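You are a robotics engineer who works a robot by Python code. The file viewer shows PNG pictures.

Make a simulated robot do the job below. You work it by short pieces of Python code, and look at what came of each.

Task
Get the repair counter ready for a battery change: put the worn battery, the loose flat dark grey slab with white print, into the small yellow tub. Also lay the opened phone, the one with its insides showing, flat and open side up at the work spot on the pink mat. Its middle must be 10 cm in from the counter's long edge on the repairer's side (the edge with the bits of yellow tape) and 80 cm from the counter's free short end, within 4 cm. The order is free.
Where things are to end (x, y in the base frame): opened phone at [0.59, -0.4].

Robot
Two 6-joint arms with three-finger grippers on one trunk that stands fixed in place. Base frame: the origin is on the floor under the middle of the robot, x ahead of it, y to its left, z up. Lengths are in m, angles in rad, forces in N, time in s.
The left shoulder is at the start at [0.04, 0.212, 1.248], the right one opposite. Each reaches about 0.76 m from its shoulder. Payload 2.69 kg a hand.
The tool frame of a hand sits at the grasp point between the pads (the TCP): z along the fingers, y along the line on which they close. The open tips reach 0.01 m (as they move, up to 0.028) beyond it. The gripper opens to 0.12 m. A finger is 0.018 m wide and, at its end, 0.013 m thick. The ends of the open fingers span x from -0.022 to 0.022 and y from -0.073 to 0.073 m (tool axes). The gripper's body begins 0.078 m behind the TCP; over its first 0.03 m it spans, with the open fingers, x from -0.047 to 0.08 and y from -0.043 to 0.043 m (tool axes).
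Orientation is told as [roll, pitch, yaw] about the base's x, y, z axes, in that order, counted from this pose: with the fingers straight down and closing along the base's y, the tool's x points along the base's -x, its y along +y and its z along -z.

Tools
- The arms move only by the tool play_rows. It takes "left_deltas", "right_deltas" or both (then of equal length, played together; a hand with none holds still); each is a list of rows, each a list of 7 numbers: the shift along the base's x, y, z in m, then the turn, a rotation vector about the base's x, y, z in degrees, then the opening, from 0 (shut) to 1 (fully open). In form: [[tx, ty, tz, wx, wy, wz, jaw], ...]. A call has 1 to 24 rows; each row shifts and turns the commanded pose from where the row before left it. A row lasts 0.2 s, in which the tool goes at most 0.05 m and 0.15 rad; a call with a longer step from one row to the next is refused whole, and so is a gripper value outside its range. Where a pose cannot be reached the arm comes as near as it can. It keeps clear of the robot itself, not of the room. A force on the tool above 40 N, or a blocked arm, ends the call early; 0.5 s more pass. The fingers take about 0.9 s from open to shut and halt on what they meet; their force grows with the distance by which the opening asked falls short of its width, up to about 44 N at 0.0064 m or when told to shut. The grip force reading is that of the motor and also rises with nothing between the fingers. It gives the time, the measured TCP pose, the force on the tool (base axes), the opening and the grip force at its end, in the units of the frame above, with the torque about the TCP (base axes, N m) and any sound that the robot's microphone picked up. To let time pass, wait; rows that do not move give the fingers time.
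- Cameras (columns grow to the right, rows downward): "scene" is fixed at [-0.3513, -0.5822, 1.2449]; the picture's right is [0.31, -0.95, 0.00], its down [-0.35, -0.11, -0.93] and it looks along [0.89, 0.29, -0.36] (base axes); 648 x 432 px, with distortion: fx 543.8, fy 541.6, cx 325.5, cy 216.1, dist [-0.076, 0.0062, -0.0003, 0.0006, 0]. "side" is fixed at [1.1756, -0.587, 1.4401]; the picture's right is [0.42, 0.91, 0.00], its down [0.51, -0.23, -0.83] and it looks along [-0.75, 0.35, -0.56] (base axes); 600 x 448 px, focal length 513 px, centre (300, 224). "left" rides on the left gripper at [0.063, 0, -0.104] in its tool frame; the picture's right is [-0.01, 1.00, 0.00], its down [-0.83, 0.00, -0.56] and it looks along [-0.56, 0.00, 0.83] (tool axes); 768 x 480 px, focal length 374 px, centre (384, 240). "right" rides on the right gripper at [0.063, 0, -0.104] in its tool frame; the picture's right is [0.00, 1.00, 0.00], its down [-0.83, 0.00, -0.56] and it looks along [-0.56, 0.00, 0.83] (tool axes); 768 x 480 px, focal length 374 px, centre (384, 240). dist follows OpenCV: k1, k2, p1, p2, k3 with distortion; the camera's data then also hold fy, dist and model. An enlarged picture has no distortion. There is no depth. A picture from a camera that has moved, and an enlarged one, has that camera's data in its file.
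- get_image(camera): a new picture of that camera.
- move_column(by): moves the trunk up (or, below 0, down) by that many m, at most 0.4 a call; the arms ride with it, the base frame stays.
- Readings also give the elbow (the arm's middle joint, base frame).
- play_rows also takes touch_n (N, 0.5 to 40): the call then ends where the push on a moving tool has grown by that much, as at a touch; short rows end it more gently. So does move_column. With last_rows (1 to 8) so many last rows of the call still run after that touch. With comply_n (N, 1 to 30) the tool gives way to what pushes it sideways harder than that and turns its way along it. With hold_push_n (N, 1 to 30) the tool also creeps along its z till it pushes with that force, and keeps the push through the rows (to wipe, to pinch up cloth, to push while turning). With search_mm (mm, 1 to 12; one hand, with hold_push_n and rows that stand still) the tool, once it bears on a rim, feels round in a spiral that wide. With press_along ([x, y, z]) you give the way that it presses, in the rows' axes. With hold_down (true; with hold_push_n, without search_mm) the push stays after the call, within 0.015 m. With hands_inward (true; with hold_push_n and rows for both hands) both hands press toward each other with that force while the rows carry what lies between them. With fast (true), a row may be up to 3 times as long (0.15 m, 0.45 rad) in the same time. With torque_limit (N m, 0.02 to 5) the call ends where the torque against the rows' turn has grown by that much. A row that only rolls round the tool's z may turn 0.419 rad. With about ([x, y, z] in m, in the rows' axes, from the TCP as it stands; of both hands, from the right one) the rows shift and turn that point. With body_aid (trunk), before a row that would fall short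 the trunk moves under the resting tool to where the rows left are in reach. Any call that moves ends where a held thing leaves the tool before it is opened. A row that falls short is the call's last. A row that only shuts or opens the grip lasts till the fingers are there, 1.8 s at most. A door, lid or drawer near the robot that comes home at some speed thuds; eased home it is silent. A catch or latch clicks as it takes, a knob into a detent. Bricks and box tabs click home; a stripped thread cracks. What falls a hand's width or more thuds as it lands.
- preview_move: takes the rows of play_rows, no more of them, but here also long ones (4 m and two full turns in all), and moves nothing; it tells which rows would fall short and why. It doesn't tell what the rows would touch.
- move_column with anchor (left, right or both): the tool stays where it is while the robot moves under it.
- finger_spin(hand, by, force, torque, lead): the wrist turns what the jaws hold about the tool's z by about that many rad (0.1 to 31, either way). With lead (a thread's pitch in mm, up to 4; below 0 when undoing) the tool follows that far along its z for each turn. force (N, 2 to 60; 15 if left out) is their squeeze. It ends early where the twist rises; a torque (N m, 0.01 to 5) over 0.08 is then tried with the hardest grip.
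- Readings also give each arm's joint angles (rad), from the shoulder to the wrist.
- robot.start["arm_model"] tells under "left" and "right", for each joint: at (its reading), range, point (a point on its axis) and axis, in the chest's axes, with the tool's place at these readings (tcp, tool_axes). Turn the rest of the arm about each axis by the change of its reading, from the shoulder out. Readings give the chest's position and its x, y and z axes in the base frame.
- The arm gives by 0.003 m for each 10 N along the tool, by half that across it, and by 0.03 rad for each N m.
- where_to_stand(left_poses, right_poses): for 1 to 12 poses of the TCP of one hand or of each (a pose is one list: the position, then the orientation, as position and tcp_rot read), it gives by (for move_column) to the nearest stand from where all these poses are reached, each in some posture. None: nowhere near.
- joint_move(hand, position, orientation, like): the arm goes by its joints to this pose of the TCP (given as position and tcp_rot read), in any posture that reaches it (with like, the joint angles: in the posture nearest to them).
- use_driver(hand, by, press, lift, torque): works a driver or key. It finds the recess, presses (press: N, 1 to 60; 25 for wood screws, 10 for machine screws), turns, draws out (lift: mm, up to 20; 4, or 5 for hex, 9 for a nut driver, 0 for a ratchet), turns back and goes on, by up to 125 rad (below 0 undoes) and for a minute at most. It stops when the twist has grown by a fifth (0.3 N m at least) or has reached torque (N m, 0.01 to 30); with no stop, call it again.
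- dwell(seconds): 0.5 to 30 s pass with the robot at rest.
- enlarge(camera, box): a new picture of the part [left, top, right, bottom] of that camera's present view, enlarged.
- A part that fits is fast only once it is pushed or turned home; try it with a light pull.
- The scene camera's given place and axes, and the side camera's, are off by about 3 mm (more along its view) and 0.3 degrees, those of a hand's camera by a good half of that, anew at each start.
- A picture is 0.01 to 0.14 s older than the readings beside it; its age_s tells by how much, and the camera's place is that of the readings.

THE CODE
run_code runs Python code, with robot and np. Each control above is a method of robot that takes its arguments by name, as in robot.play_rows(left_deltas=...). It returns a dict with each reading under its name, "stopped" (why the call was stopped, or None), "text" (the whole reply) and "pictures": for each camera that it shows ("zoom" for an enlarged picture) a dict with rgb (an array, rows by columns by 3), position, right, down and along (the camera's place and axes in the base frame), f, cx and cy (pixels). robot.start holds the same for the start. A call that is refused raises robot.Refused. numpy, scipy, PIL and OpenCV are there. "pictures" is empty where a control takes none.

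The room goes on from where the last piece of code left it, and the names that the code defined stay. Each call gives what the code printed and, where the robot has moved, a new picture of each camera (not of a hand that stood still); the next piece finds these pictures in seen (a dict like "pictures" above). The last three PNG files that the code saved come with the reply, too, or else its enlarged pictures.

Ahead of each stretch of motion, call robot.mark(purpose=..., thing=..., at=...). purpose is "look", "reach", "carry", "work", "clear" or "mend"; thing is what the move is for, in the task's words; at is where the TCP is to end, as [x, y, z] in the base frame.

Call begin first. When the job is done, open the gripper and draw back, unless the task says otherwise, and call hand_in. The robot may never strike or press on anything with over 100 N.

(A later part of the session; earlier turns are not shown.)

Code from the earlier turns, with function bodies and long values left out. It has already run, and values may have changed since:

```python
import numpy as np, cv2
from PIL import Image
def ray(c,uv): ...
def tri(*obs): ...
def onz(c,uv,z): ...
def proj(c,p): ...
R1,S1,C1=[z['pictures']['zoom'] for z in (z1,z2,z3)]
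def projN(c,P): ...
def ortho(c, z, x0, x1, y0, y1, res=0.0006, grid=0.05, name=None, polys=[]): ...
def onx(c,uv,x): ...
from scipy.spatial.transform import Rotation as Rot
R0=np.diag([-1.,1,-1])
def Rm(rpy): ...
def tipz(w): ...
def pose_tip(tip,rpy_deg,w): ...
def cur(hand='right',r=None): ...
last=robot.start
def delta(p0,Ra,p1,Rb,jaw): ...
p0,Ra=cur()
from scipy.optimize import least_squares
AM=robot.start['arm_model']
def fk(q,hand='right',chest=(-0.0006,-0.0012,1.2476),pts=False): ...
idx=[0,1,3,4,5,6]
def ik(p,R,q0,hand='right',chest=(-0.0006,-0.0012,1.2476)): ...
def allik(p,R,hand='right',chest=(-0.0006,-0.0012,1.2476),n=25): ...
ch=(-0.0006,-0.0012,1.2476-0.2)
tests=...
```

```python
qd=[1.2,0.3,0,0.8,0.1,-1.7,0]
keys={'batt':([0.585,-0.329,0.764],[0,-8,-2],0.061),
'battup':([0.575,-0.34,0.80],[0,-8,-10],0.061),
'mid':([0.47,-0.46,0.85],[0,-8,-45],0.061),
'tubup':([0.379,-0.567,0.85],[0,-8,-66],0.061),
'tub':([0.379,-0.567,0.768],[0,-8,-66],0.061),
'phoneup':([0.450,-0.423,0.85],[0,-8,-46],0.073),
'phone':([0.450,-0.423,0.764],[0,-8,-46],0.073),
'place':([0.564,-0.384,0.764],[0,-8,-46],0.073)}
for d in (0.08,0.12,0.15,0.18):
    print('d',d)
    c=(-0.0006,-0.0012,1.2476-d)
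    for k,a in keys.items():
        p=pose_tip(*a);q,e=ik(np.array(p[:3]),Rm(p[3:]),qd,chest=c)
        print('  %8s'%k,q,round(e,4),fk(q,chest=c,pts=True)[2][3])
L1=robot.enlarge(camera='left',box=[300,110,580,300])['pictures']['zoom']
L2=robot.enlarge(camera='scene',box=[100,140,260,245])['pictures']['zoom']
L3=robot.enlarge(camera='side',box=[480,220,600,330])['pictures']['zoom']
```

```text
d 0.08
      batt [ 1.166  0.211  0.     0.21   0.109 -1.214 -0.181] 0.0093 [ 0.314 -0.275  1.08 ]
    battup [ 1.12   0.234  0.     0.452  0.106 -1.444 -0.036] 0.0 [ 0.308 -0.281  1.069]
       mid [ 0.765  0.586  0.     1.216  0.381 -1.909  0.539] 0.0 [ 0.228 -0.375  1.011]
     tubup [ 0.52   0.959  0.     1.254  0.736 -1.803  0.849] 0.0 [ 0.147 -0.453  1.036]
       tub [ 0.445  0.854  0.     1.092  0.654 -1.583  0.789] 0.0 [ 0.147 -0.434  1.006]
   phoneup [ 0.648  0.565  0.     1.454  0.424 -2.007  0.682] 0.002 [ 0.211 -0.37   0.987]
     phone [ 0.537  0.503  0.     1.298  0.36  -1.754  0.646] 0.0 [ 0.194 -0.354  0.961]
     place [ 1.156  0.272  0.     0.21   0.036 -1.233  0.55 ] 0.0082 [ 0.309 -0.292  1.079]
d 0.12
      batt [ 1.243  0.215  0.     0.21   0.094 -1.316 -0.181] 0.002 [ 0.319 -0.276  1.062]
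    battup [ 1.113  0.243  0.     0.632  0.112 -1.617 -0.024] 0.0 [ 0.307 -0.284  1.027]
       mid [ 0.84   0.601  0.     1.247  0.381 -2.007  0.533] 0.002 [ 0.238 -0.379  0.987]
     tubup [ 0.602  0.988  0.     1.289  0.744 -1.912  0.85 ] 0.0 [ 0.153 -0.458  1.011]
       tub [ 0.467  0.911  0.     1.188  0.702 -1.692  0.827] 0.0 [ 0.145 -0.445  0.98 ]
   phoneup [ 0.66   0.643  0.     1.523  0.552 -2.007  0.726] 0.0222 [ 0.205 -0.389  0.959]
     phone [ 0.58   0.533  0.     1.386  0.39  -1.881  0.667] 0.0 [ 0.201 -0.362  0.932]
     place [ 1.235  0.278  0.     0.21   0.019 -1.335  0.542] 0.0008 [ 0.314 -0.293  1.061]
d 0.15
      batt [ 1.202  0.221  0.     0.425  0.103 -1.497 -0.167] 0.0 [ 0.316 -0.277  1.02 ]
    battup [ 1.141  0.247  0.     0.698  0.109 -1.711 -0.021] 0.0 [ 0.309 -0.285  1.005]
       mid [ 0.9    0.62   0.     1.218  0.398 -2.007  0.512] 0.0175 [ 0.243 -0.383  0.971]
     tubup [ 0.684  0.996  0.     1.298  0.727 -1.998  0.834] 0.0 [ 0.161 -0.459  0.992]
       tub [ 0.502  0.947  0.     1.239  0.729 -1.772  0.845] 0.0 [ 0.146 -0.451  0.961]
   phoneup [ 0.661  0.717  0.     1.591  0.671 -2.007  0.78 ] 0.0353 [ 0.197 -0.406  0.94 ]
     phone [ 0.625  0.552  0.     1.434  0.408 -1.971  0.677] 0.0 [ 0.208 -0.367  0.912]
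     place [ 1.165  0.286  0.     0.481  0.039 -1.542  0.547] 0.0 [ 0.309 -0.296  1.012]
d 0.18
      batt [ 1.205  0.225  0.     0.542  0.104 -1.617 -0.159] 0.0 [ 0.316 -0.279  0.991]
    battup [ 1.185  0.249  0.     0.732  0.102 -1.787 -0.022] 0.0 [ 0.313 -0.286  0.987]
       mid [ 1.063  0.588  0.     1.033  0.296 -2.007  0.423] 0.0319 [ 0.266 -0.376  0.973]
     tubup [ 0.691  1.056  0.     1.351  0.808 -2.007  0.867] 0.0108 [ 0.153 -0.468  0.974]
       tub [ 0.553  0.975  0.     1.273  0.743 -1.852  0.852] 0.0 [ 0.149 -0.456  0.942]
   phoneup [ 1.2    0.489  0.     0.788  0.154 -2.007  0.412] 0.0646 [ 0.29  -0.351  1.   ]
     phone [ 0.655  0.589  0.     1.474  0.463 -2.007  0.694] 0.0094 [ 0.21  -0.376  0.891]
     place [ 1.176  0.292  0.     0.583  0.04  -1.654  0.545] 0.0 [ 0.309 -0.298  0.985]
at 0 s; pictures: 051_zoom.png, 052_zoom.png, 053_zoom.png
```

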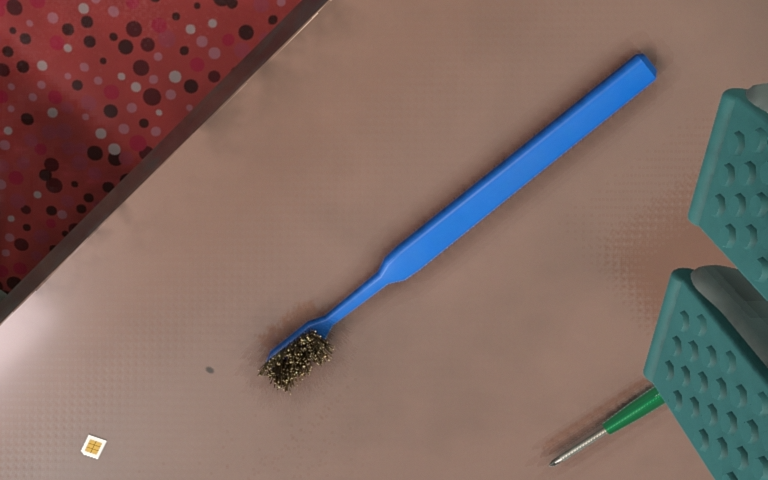

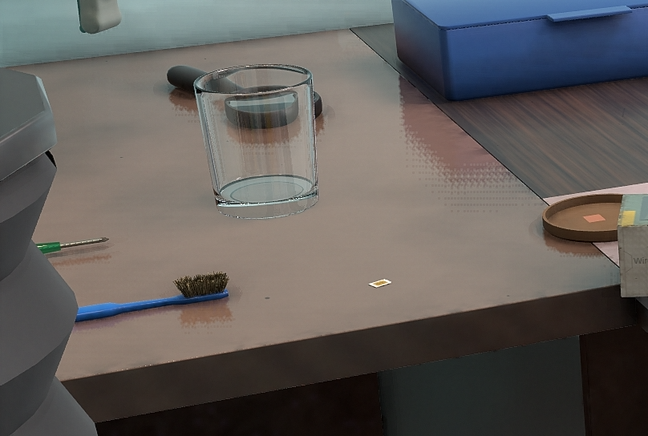

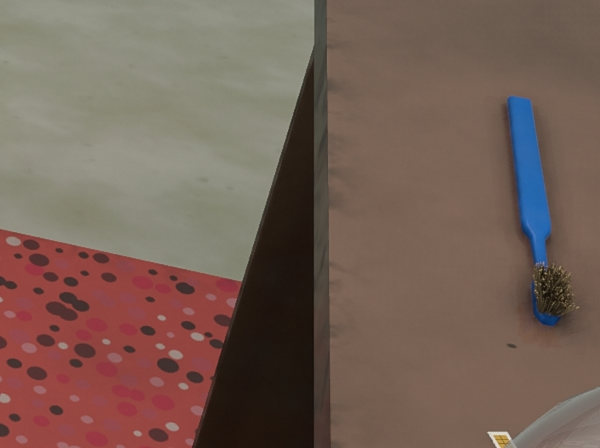

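```python
print('sim card',tri((L1,(94,447)),(L2,(380,283)),(L3,(500,440))))
print('brush end',tri((L1,(650,64)),(L3,(518,98))))
gb=pose_tip([0.585,-0.328,0.7635],[1.2,-7,-2.3],0.061)
c=(-0.0006,-0.0012,1.2476-0.18)
print(np.array(gb),ik(np.array(gb[:3]),Rm(gb[3:]),qd,chest=c))
pre=np.array(gb[:3])+[-0.006,0,0.06+0.18]
q1,e=ik(pre,Rm(gb[3:]),qd);print(pre,q1,e)
q0=np.array(robot.start['right_joint angles'])
for s in np.linspace(0,1,11):
    p,R,P=fk(q0+(q1-q0)*s,pts=True);print(round(s,1),p,R[:,2],'wrist',P[5],'elbow',P[3])
```

```text
sim card (array([0.778, 0.141, 0.762]), [0.0009, 0.0038, 0.004])
brush end (array([0.598, 0.357, 0.768]), [0.0026, 0.0026])
[ 0.582 -0.328  0.789  0.021 -0.122 -0.04 ] (array([ 1.27 ,  0.228,  0.   ,  0.401,  0.109, -1.562, -0.17 ]), np.float64(2.6072090585665523e-10))
[ 0.576 -0.328  1.029] [ 1.281  0.238  0.     0.63   0.114 -1.8   -0.154] 6.5453968473932925e-09
0.0 [ 0.305 -0.327  1.135] [-0.  0. -1.] wrist [ 0.305 -0.327  1.355] elbow [ 0.105 -0.391  1.473]
0.1 [ 0.354 -0.386  1.171] [ 0.246 -0.009 -0.969] wrist [ 0.3   -0.384  1.385] elbow [ 0.071 -0.438  1.435]
0.2 [ 0.385 -0.453  1.199] [ 0.441 -0.046 -0.896] wrist [ 0.288 -0.443  1.396] elbow [ 0.05  -0.475  1.383]
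0.3 [ 0.403 -0.52   1.207] [ 0.565 -0.099 -0.819] wrist [ 0.279 -0.498  1.387] elbow [ 0.047 -0.498  1.323]
0.4 [ 0.416 -0.575  1.19 ] [ 0.619 -0.147 -0.772] wrist [ 0.28  -0.543  1.36 ] elbow [ 0.062 -0.506  1.264]
0.5 [ 0.433 -0.607  1.151] [ 0.617 -0.164 -0.77 ] wrist [ 0.297 -0.57   1.32 ] elbow [ 0.094 -0.5    1.211]
0.6 [ 0.459 -0.606  1.1  ] [ 0.574 -0.138 -0.807] wrist [ 0.333 -0.575  1.278] elbow [ 0.14  -0.479  1.172]
0.7 [ 0.495 -0.57   1.052] [ 0.497 -0.074 -0.864] wrist [ 0.385 -0.554  1.243] elbow [ 0.192 -0.445  1.15 ]
0.8 [ 0.532 -0.504  1.021] [ 0.39   0.001 -0.921] wrist [ 0.446 -0.504  1.224] elbow [ 0.244 -0.4    1.147]
0.9 [ 0.561 -0.419  1.013] [ 0.258  0.044 -0.965] wrist [ 0.505 -0.429  1.226] elbow [ 0.289 -0.344  1.162]
1.0 [ 0.576 -0.328  1.029] [ 0.123  0.016 -0.992] wrist [ 0.549 -0.332  1.248] elbow [ 0.32  -0.282  1.193]
at 0 s; pictures: none, as the robot has not moved
```

```python
def show(r,hand='right'):
    global last
    last=r
    print('stopped',r['stopped'],'t',r.get('time'))
    for k in ('position','tcp_rot','force','torque','grip_width','finger_force','joint angles','elbow'):
        print(' ',k,r.get(hand+'_'+k))
    print('  chest',r.get('chest position'),'left',r.get('left_position'))
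gb=pose_tip([0.585,-0.328,0.7635],[1.2,-7.5,-2.3],0.061)
pre=np.array(gb[:3])+[-0.006,0,0.06+0.18]
q1,e=ik(pre,Rm(gb[3:]),qd)
robot.mark(purpose='reach',thing='worn battery',at=[float(v) for v in gb[:3]])
r=robot.joint_move(hand='right',position=[float(v) for v in pre],orientation=[float(v) for v in gb[3:]],like=[float(v) for v in q1])
print(r['text']);show(r)
```

```text
time: 3.3
left_position: [0.5523, 0.2121, 0.989]
left_tcp_rot: [-0.001, 0.0, 0.0]
left_force: [0.5, 0.4, 0.2]
left_torque: [0.0, 0.02, 0.0]
left_grip_width: 0.1199
left_finger_force: 0.0
left_joint angles: [1.147, -0.002, 0.0, 0.782, -0.002, -1.929, 0.0]
left_elbow: [0.3193, 0.2143, 1.1554]
right_position: [0.5759, -0.3273, 1.0295]
right_tcp_rot: [0.02, -0.132, -0.04]
right_force: [0.7, 1.0, 0.4]
right_torque: [-0.02, -0.01, -0.03]
right_grip_width: 0.1201
right_finger_force: 0.1
right_joint angles: [1.253, 0.243, 0.0, 0.688, 0.124, -1.82, -0.148]
right_elbow: [0.3173, -0.2825, 1.1846]
trunk travel left (down, up): [-0.375, 0.122]
chest position: [-0.0005, -0.0007, 1.2474]
chest axes: [[1.0, 0.0, -0.0003], [0.0, 1.0, -0.0003], [0.0003, 0.0003, 1.0]]
stopped None t 3.3
  position [0.5759, -0.3273, 1.0295]
  tcp_rot [0.02, -0.132, -0.04]
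  force [0.7, 1.0, 0.4]
  torque [-0.02, -0.01, -0.03]
  grip_width 0.1201
  finger_force 0.1
  joint angles [1.253, 0.243, 0.0, 0.688, 0.124, -1.82, -0.148]
  elbow [0.3173, -0.2825, 1.1846]
  chest [-0.0005, -0.0007, 1.2474] left [0.5523, 0.2121, 0.989]
at 3 s; pictures: scene, right, side
```

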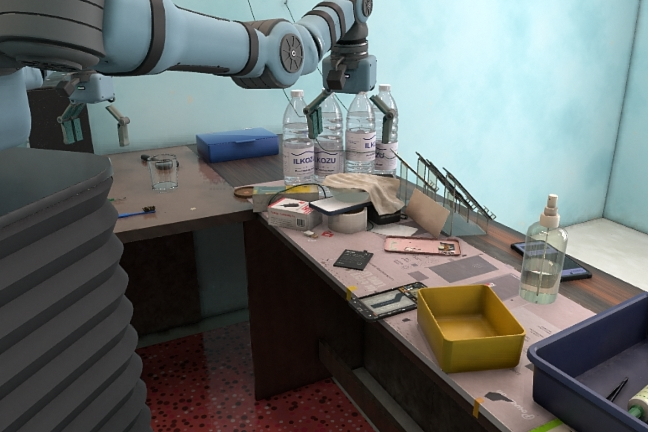

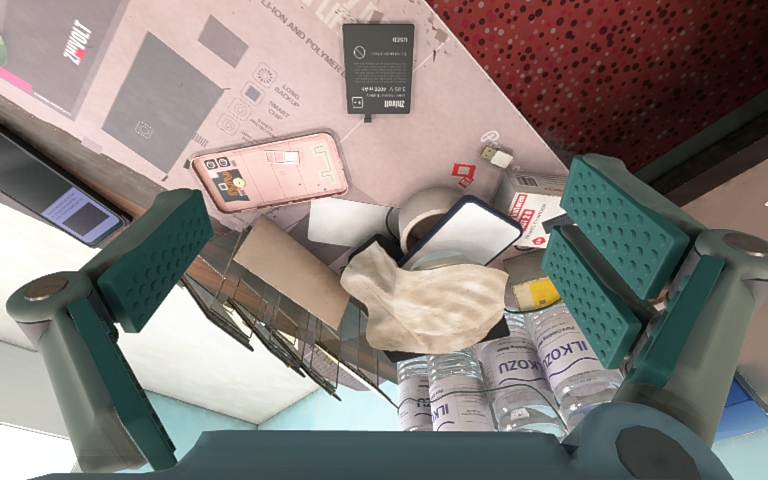

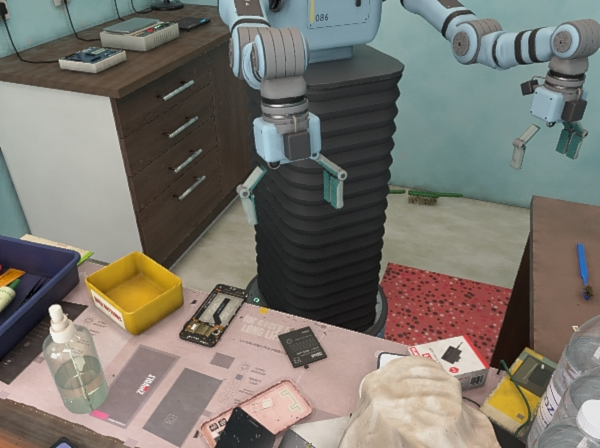

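```python
H1=robot.enlarge(camera='right',box=[290,10,470,130])['pictures']['zoom']
r=robot.move_column(by=-0.18);show(r)
H2=robot.get_image(camera='right')['pictures']['right']
H2z=robot.enlarge(camera='right',box=[264,60,504,260])['pictures']['zoom']
```

```text
stopped None t 6.1
  position [0.5768, -0.3286, 0.851]
  tcp_rot [0.023, -0.135, -0.041]
  force [-0.2, 0.8, 0.6]
  torque [-0.01, -0.05, -0.01]
  grip_width 0.1201
  finger_force 0.1
  joint angles [1.251, 0.246, 0.0, 0.688, 0.129, -1.817, -0.15]
  elbow [0.322, -0.2806, 1.009]
  chest [-0.0004, -0.0005, 1.0702] left [0.5526, 0.2132, 0.8108]
at 6 s; pictures: scene, right, left, side, 056_zoom.png, 059_zoom.png
```

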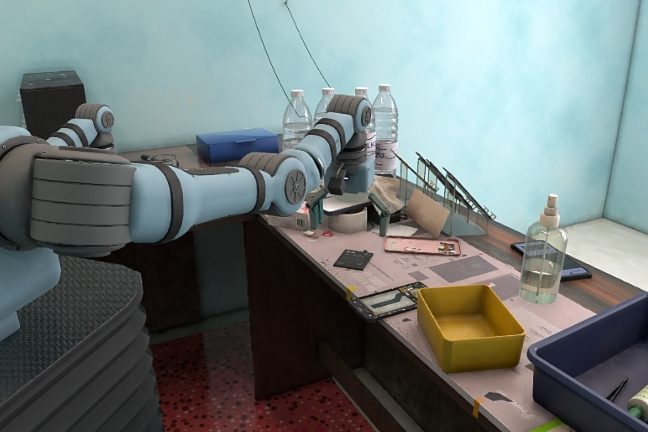

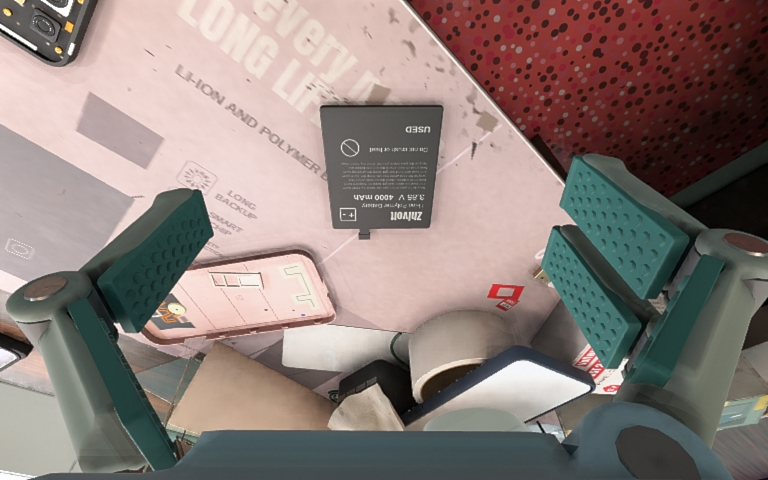

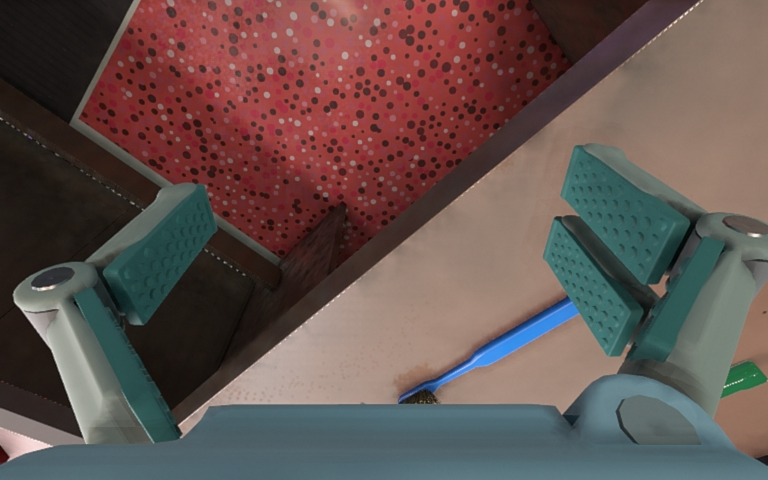

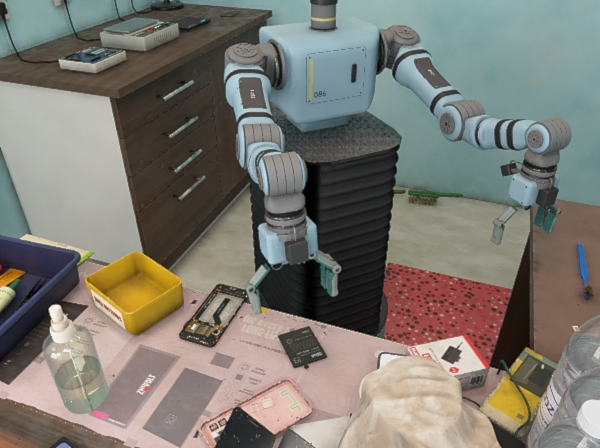

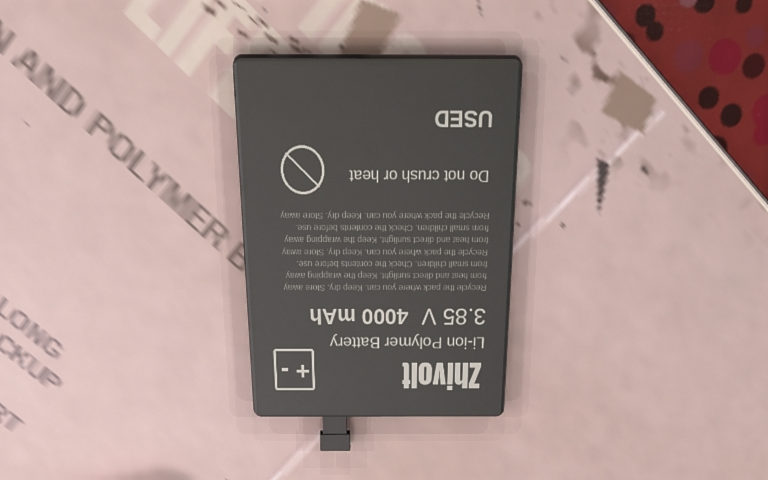

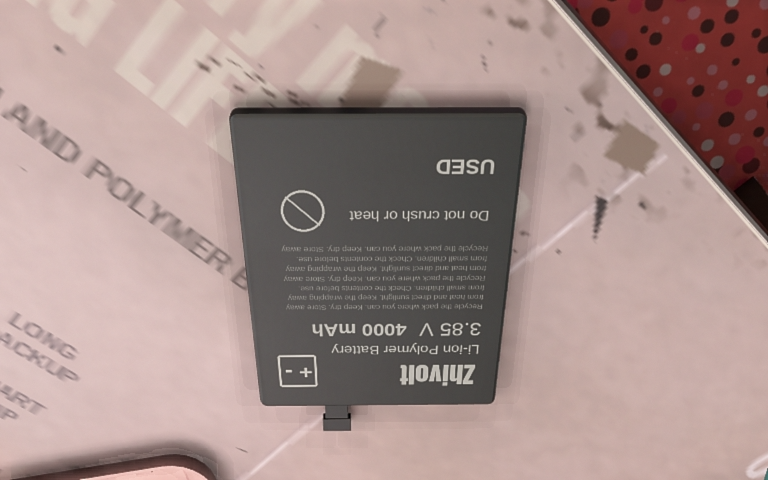

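```python
for a,b,c_ in [((233,58),(229,114),(467,339)),((522,59),(527,115),(570,342)),((504,415),(495,403),(562,442)),((254,416),(261,406),(466,439))]:
    print(tri((H1,a),(H2z,b),(R1,c_)),onz(H2z,b,0.765).round(4))
print('sym',tri((H1,(302,169)),(H2z,(302,211)),(R1,(489,369))))
print('stain',tri((H1,(629,102)),(H2z,(631,146)),(R1,(608,354))))
for uv in [(548,0),(768,250)]: 
    p=onz(H2z,uv,0.761);print(p,p[0]-p[1])
# finger pads in tool frame as seen by this camera
p0,Ra=cur()
def tool_on_x(c,uv,x,p0,Ra):
    o,d=ray(c,uv);o=Ra.T@(o-p0);d=Ra.T@d;return o+d*(x-o[0])/d[0]
for n,uv,x in [('single near',(203,191),0.009),('single far',(213,233),-0.009),('two near',(574,157),0.022),('two near far',(560,207),0.004),('far near',(552,228),-0.004),('far far',(541,265),-0.022)]:
    print(n,tool_on_x(H2,uv,x,p0,Ra).round(4))
gb=pose_tip([0.585,-0.3275,0.7635],[1.2,-7.5,-2.3],0.061)
print(robot.preview_move(right_deltas=[delta(p0,Ra,gb[:3],Rm(gb[3:]),0.625)])['text'])
g2=pose_tip([0.585,-0.3275,0.7635],[1.2,-6.5,-2.3],0.061)
print(robot.preview_move(right_deltas=[delta(p0,Ra,g2[:3],Rm(g2[3:]),0.625)])['text'])
g2=pose_tip([0.585,-0.3275,0.7635],[1.2,-5.5,-2.3],0.061)
print(robot.preview_move(right_deltas=[delta(p0,Ra,g2[:3],Rm(g2[3:]),0.625)])['text'])
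```

```text
(array([ 0.572, -0.358,  0.761]), [0.0003, 0.0006, 0.0003]) [ 0.57  -0.356  0.765]
(array([ 0.574, -0.296,  0.761]), [0.0004, 0.0009, 0.0005]) [ 0.573 -0.295  0.765]
(array([ 0.652, -0.299,  0.762]), [0.0005, 0.0008, 0.0004]) [ 0.649 -0.298  0.765]
(array([ 0.65 , -0.361,  0.761]), [0.0005, 0.0006, 0.0002]) [ 0.647 -0.359  0.765]
sym (array([ 0.594, -0.345,  0.761]), [0.0003, 0.0007, 0.0004])
stain (array([ 0.583, -0.272,  0.761]), [0.0005, 0.0007, 0.0004])
[ 0.552 -0.292  0.761] 0.8442016083747554
[ 0.609 -0.236  0.761] 0.8448694287532288
single near [ 0.009 -0.059  0.009]
single far [-0.009 -0.061  0.011]
two near [0.022 0.061 0.007]
two near far [0.004 0.061 0.008]
far near [-0.004  0.06   0.007]
far far [-0.022  0.062  0.009]
every row is in reach
every row is in reach
right hand would fall short: row 1 (row 1: the arm is stretched; short by 0.005 m and 0.0 rad; the last pose is in reach with the trunk moved by -0.05 m; with body_aid the robot looks for a place from which the rows are in reach)
at 6 s; pictures: scene, side
```

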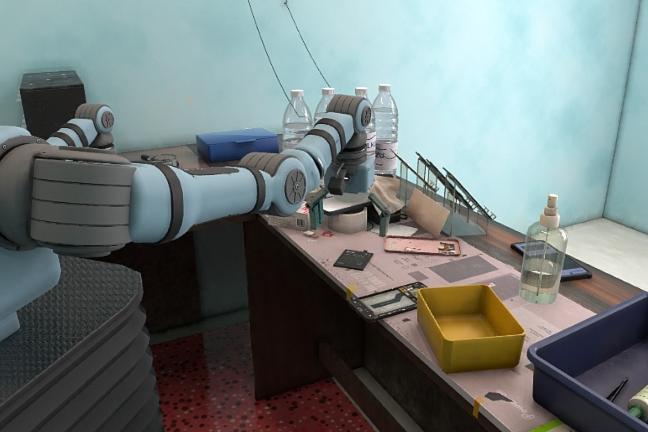

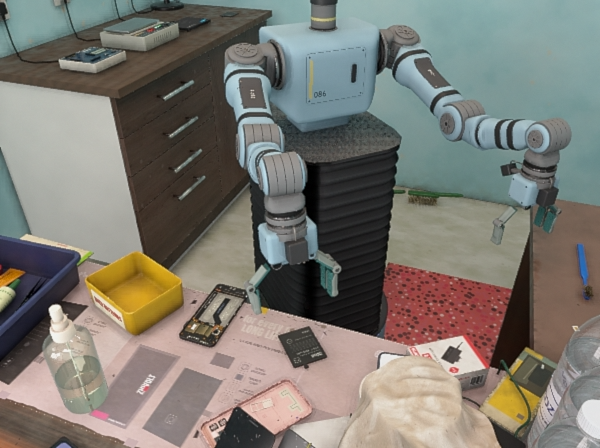

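```python
from scipy.spatial.transform import Slerp
def rows_to(p1,Rb,j0,j1,n,p0=None,Ra=None,jfrac=1.0,ease=True):
    if p0 is None: p0,Ra=cur()
    rv=np.degrees(Rot.from_matrix(Rb@Ra.T).as_rotvec());d=np.array(p1)-p0
    t=np.linspace(0,1,n+1);s=(t*t*(3-2*t)) if ease else t
    return [[float(v) for v in list(d*(s[i+1]-s[i]))+list(rv*(s[i+1]-s[i]))+[j0+(j1-j0)*min(1,t[i+1]/jfrac)]] for i in range(n)]
gb=pose_tip([0.586,-0.3272,0.773],[1.2,-7.5,-2.3],0.075)
rows=rows_to(gb[:3],Rm(gb[3:]),1,0.625,6,jfrac=0.6)
r=robot.play_rows(right_deltas=rows);show(r);print(np.array(gb))
H3=robot.get_image(camera='right')['pictures']['right']
Z=robot.enlarge(camera='scene',box=[305,210,405,280])['pictures']['zoom']
Z2=robot.enlarge(camera='side',box=[250,290,360,380])['pictures']['zoom']
```

```text
stopped None t 7.6
  position [0.5816, -0.3278, 0.7962]
  tcp_rot [0.024, -0.124, -0.041]
  force [-0.1, 0.4, 0.2]
  torque [0.01, 0.01, 0.0]
  grip_width 0.0743
  finger_force 0.1
  joint angles [1.244, 0.234, 0.0, 0.473, 0.119, -1.609, -0.166]
  elbow [0.3178, -0.2792, 1.0071]
  chest [0.0, -0.0004, 1.0702] left [0.5526, 0.2123, 0.8114]
[ 0.583 -0.328  0.797  0.021 -0.131 -0.04 ]
at 8 s; pictures: scene, right, side, 067_zoom.png, 068_zoom.png
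```

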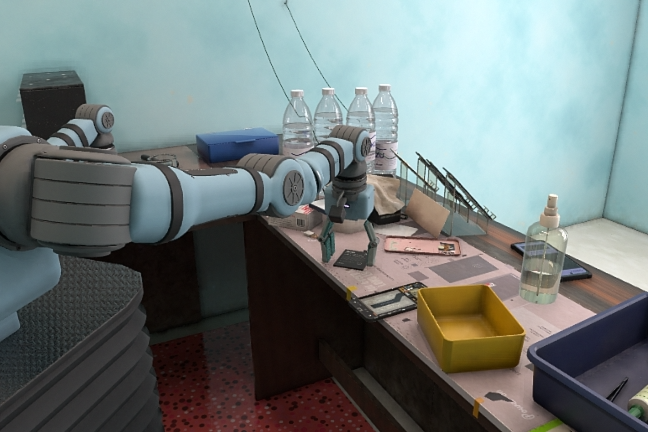

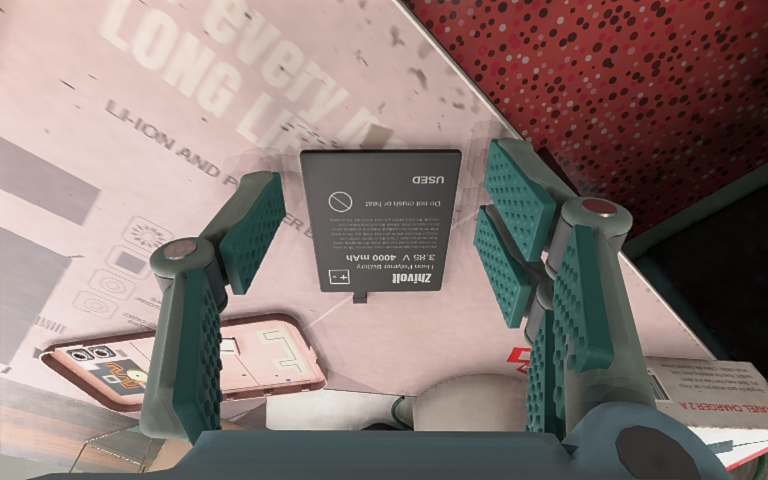

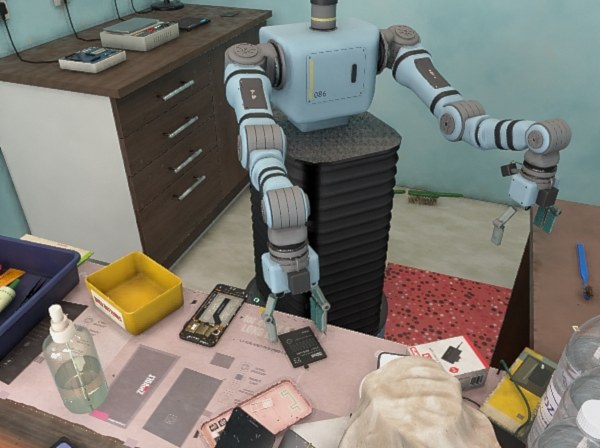

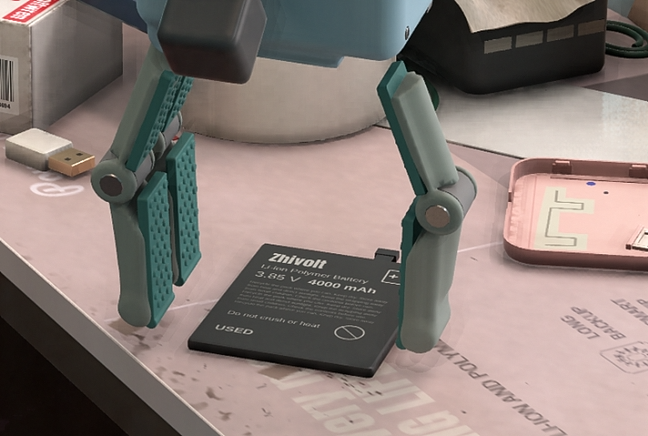

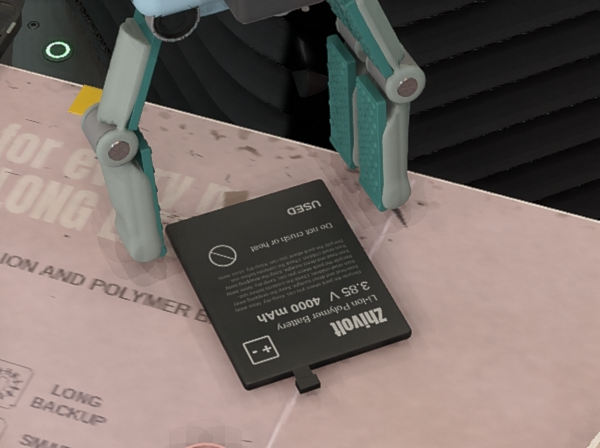

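```python
j=0.625
rows=[[0.0005,0,-0.0025,0,0,0,j]]*2+[[0,0,-0.001,0,0,0,j]]*12
r=robot.play_rows(right_deltas=rows,touch_n=2.5);show(r);print(r['text'][:300])
H4=robot.get_image(camera='right')['pictures']['right']
Z=robot.enlarge(camera='scene',box=[315,235,390,285])['pictures']['zoom']
Z2=robot.enlarge(camera='side',box=[260,305,350,375])['pictures']['zoom']
```

```text
stopped stopped in row 10 (right hand): the force on the tool changed by as much as was asked; the commanded pose now lies on the row's line, as far along as the tool got t 10.2
  position [0.5829, -0.3282, 0.7857]
  tcp_rot [0.022, -0.126, -0.04]
  force [0.0, -0.2, 1.0]
  torque [-0.06, 0.03, -0.01]
  grip_width 0.0748
  finger_force 0.5
  joint angles [1.267, 0.229, 0.0, 0.386, 0.11, -1.541, -0.173]
  elbow [0.3196, -0.2798, 1.0114]
  chest [-0.0002, -0.0003, 1.0702] left [0.5525, 0.2124, 0.8113]
time: 10.2
left_position: [0.5525, 0.2124, 0.8113]
left_tcp_rot: [-0.001, 0.0, 0.0]
left_force: [-0.4, 0.2, -1.3]
left_torque: [0.0, 0.02, 0.04]
left_grip_width: 0.1199
left_finger_force: 0.1
left_joint angles: [1.143, 0.0, 0.0, 0.782, 0.0, -1.923, -0.002]
left_elbow: [0.3191, 0.2126, 0.975]
right_p
at 10 s; pictures: scene, right, side, 072_zoom.png, 073_zoom.png
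```

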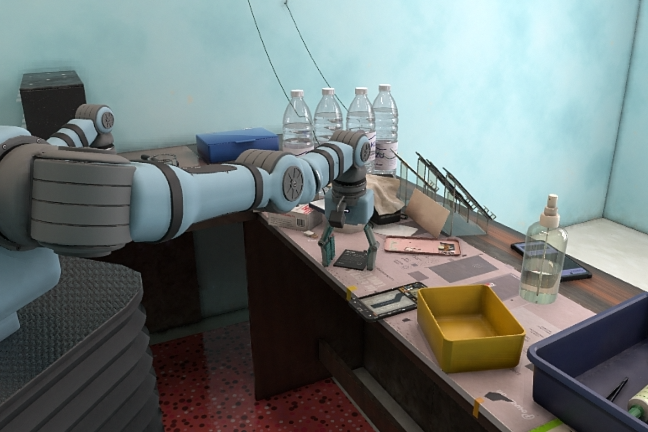

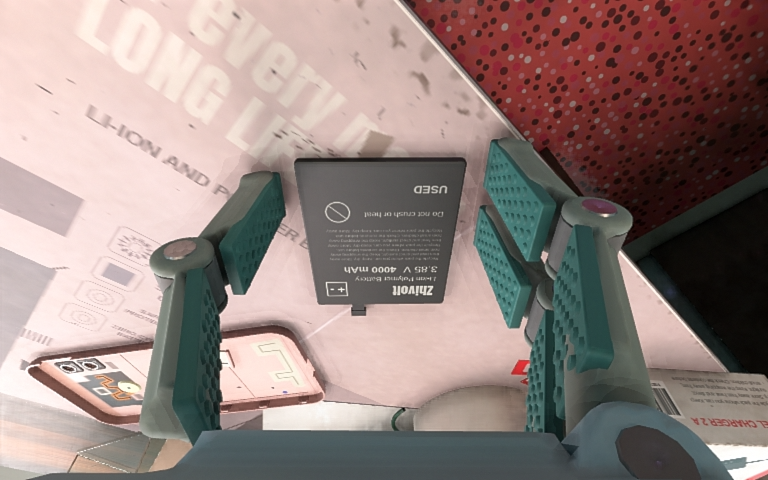

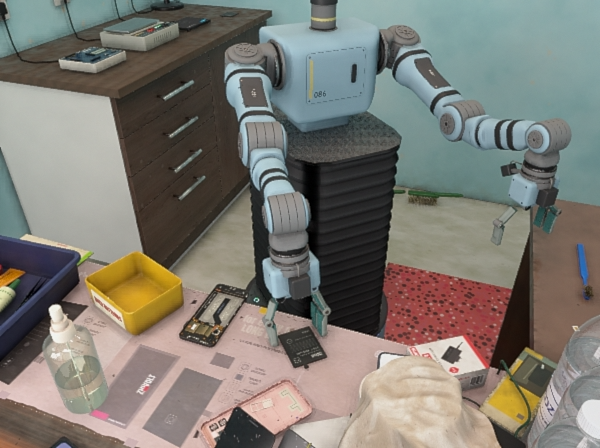

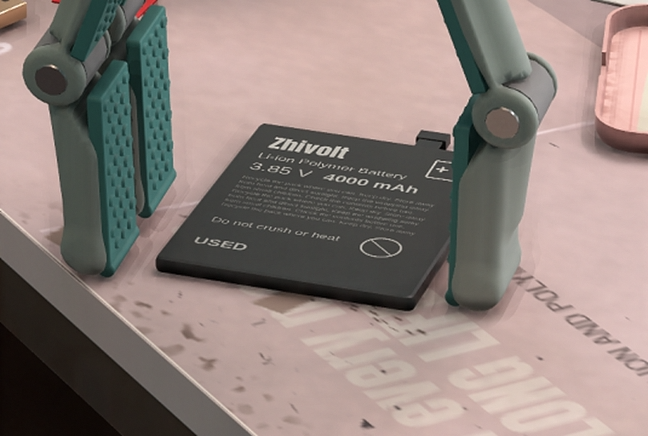

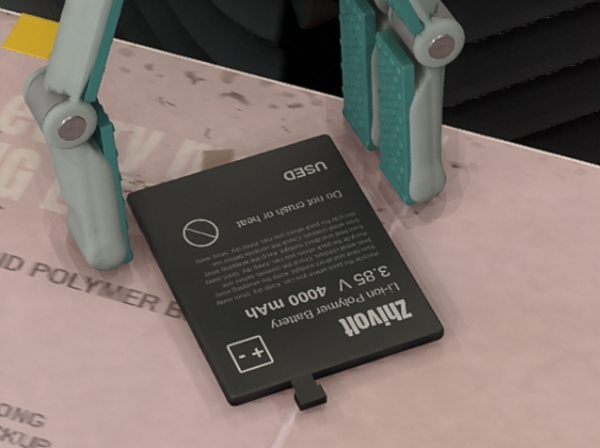

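```python
rows=[[0,-0.0006,0.0005,-0.25,0,0,0.57],[0,-0.0004,0.0004,-0.25,0,0,0.53],[0,0,0.0002,0,0,0,0.49],[0,0,0,0,0,0,0.49],[0,0,0,0,0,0,0.49]]
r=robot.play_rows(right_deltas=rows);show(r)
H5=robot.get_image(camera='right')['pictures']['right']
Z=robot.enlarge(camera='scene',box=[315,235,390,285])['pictures']['zoom']
Z2=robot.enlarge(camera='side',box=[260,305,350,375])['pictures']['zoom']
Z3=robot.enlarge(camera='right',box=[260,120,520,320])['pictures']['zoom']
```

```text
stopped None t 11.7
  position [0.583, -0.3284, 0.7891]
  tcp_rot [0.018, -0.128, -0.042]
  force [-0.3, 0.7, 2.1]
  torque [0.1, 0.04, 0.01]
  grip_width 0.062
  finger_force 16.3
  joint angles [1.255, 0.23, 0.0, 0.419, 0.11, -1.559, -0.169]
  elbow [0.3196, -0.2786, 1.0086]
  chest [-0.0004, -0.0001, 1.0702] left [0.5523, 0.2125, 0.8114]
at 12 s; pictures: scene, right, side, 077_zoom.png, 078_zoom.png, 079_zoom.png
```

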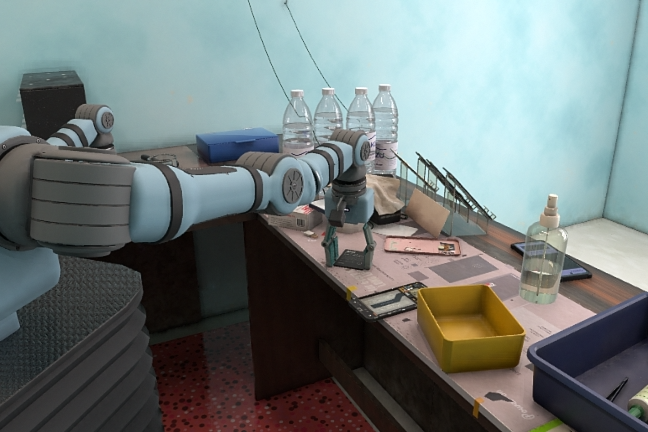

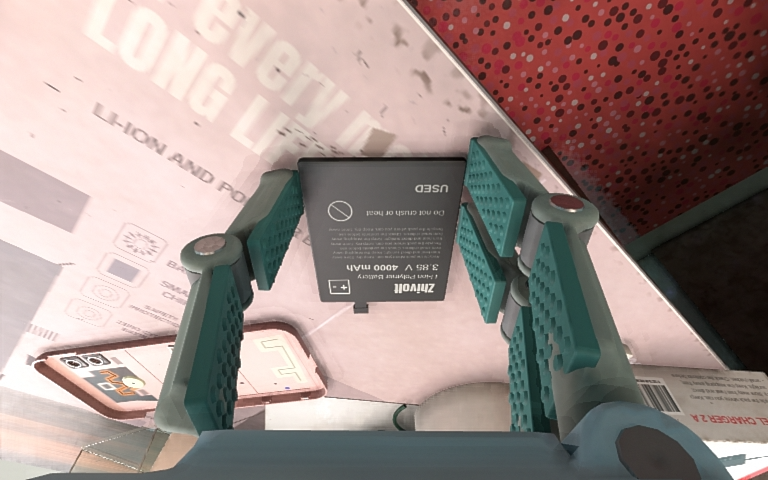

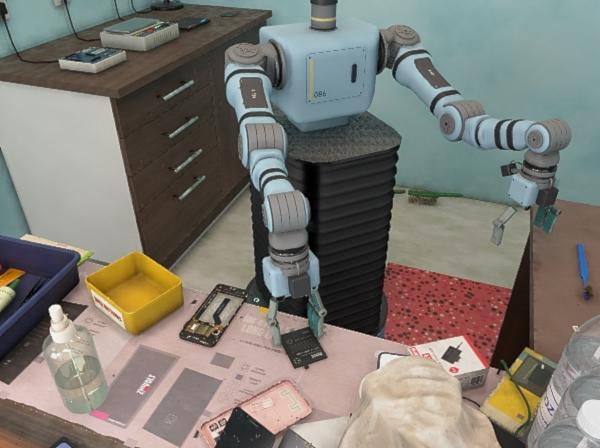

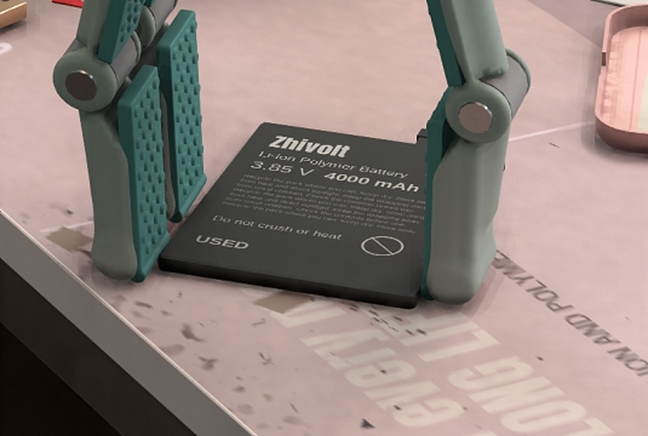

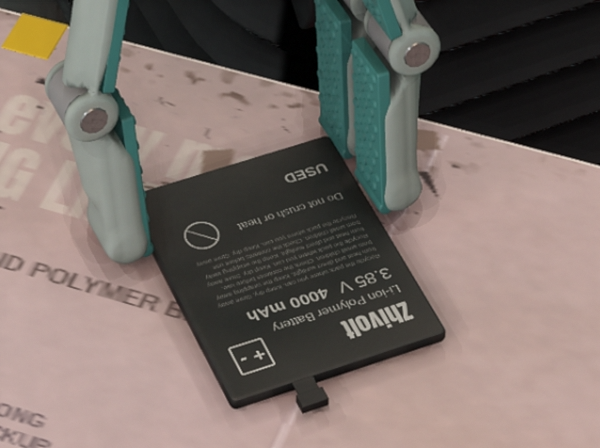

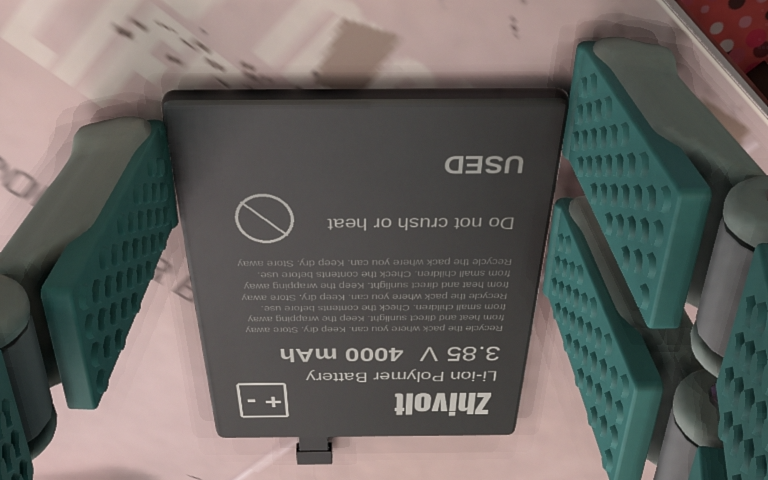

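```python
robot.mark(purpose='carry',thing='worn battery',at=[0.366,-0.543,0.792])
rows=[[0,0,0.002,0,0,0,0.49],[-0.001,0,0.005,0,0,0,0.49],[-0.002,0,0.008,0,0,0,0.49]]
r=robot.play_rows(right_deltas=rows);show(r)
Z=robot.enlarge(camera='scene',box=[315,230,390,280])['pictures']['zoom']
Z3b=robot.enlarge(camera='right',box=[260,120,520,320])['pictures']['zoom']
```

```text
stopped None t 13.0
  position [0.5808, -0.3283, 0.8032]
  tcp_rot [0.013, -0.128, -0.043]
  force [0.2, -0.2, -0.2]
  torque [0.0, 0.01, 0.01]
  grip_width 0.0623
  finger_force 0.1
  joint angles [1.216, 0.234, 0.0, 0.559, 0.117, -1.658, -0.157]
  elbow [0.3148, -0.2797, 0.9993]
  chest [0.0, -0.0005, 1.0702] left [0.5526, 0.2123, 0.8112]
at 13 s; pictures: scene, right, side, 082_zoom.png, 083_zoom.png
```

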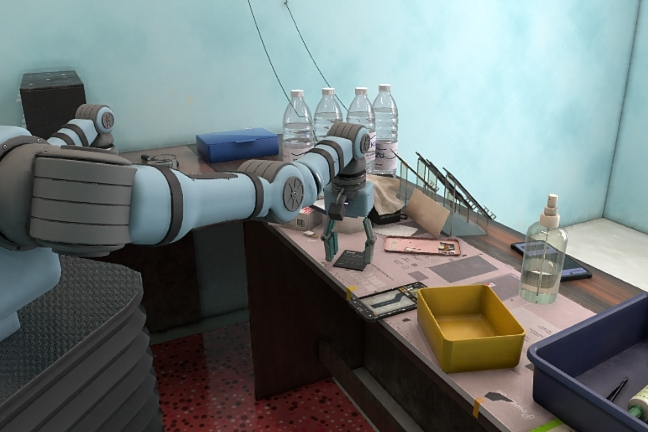

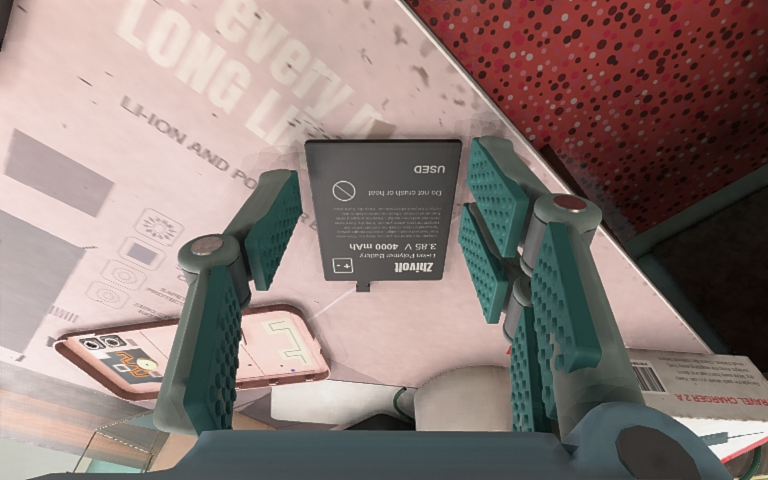

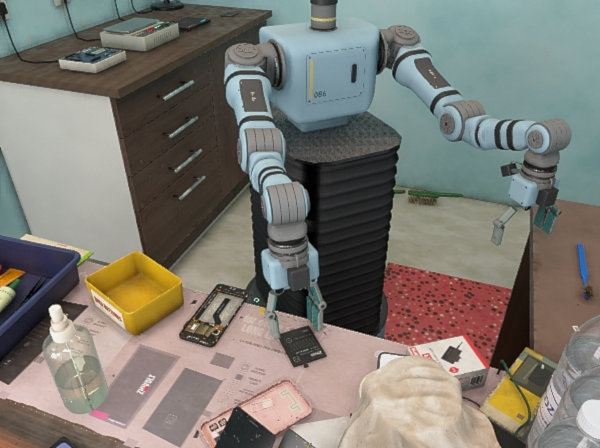

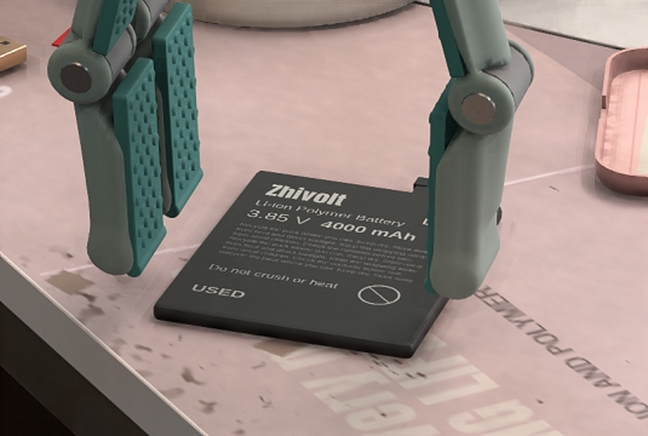

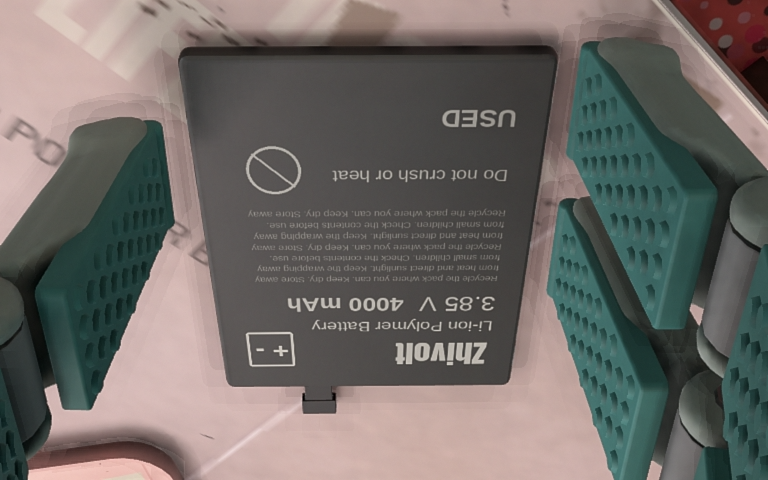

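```python
print(r['text'])
g=robot.get_image(camera='right');print(g['text'])
H6=g['pictures']['right']
a=np.hstack([H4['rgb'][110:340,200:570],H5['rgb'][110:340,200:570],H6['rgb'][110:340,200:570]])
Image.fromarray(a).resize((a.shape[1]*3//2,a.shape[0]*3//2),Image.LANCZOS).save('cmp.png')
```

```text
time: 13.0
left_position: [0.5526, 0.2123, 0.8112]
left_tcp_rot: [-0.001, 0.0, 0.001]
left_force: [0.5, -0.3, 0.3]
left_torque: [0.0, 0.01, 0.01]
left_grip_width: 0.1199
left_finger_force: 0.1
left_joint angles: [1.143, 0.002, 0.0, 0.782, 0.0, -1.923, -0.002]
left_elbow: [0.3191, 0.2126, 0.975]
right_position: [0.5808, -0.3283, 0.8032]
right_tcp_rot: [0.013, -0.128, -0.043]
right_force: [0.2, -0.2, -0.2]
right_torque: [0.0, 0.01, 0.01]
right_grip_width: 0.0623
right_finger_force: 0.1
right_joint angles: [1.216, 0.234, 0.0, 0.559, 0.117, -1.658, -0.157]
right_elbow: [0.3148, -0.2797, 0.9993]
right joints allow a turn about the tool's z of: [3.142, -2.793]
trunk travel left (down, up): [-0.197, 0.3]
chest position: [0.0, -0.0005, 1.0702]
chest axes: [[1.0, 0.0, -0.0003], [0.0, 1.0, 0.0001], [0.0003, -0.0001, 1.0]]
taken
at 13 s; pictures: cmp.png
```

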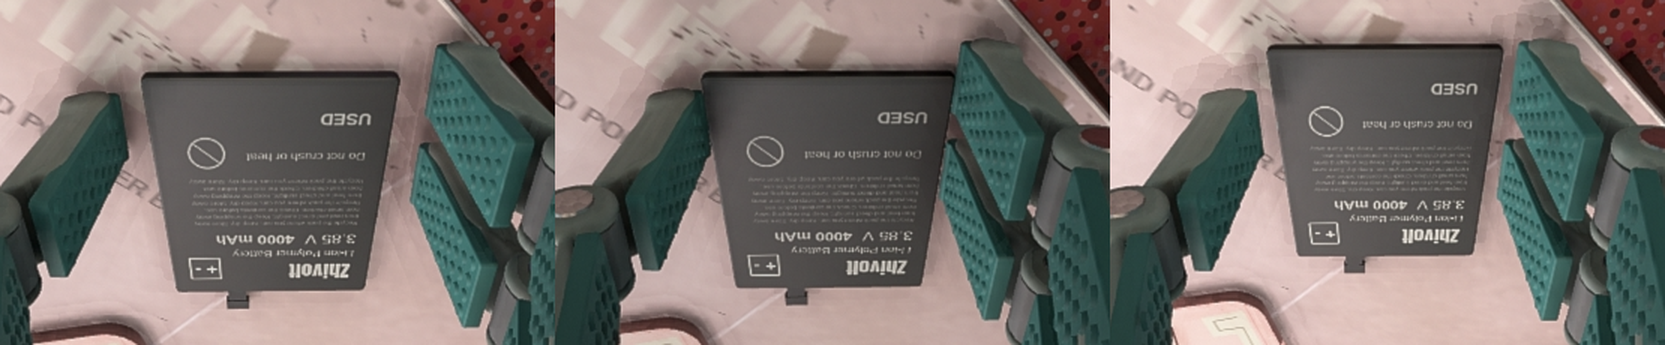

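```python
p0,Ra=cur()
# camera in tool frame (from the present picture)
def to_tool_cam(c,p0,Ra):
    d=dict(c);d['position']=Ra.T@(c['position']-p0)
    for k in ('right','down','along'): d[k]=Ra.T@c[k]
    return d
CT=to_tool_cam(H6,p0,Ra);print(CT['position'],CT['right'],CT['down'],CT['along'])
ims=[]
for H in (H2,H4,H5,H6):
    ims.append(H['rgb'])
def crop(im,x,y,w=40,s=8):
    c=cv2.resize(im[y-w//2:y+w//2,x-w//2:x+w//2],None,fx=s,fy=s,interpolation=cv2.INTER_CUBIC)
    cv2.drawMarker(c,(w*s//2,w*s//2),(255,255,0),0,12,1);return c
pts=[[(203,191),(574,157)],[(279,173),(492,141)],[(298,171),(471,139)],[(298,171),(471,139)]]
Image.fromarray(np.vstack([np.hstack([crop(im,*p[k]) for im,p in zip(ims,pts)]) for k in (0,1)])).save('cmp.png')
for p in pts: print(onx(CT,p[0],0.009).round(4),onx(CT,p[1],0.022).round(4))
for n,c,cs in [('closed',Z3,[(163,100),(570,98),(516,434),(217,437)]),('now',Z3b,[(179,55),(558,54),(511,384),(227,386)])]:
    print(n,[onz(c,uv,0.764)[:2].round(4).tolist() for uv in cs])
```

```text
[ 0.064  0.001 -0.103] [ 0.008  1.    -0.001] [-0.831  0.006 -0.557] [-0.557  0.005  0.831]
[ 0.009 -0.058  0.008] [0.022 0.06  0.007]
[ 0.009 -0.037  0.023] [0.022 0.038 0.021]
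[ 0.009 -0.03   0.025] [0.022 0.031 0.023]
[ 0.009 -0.03   0.025] [0.022 0.031 0.023]
closed [[0.5724, -0.3574], [0.5748, -0.2963], [0.6531, -0.2988], [0.6506, -0.3608]]
now [[0.5693, -0.3567], [0.5716, -0.2957], [0.6495, -0.2978], [0.6473, -0.3597]]
at 13 s; pictures: cmp.png
```

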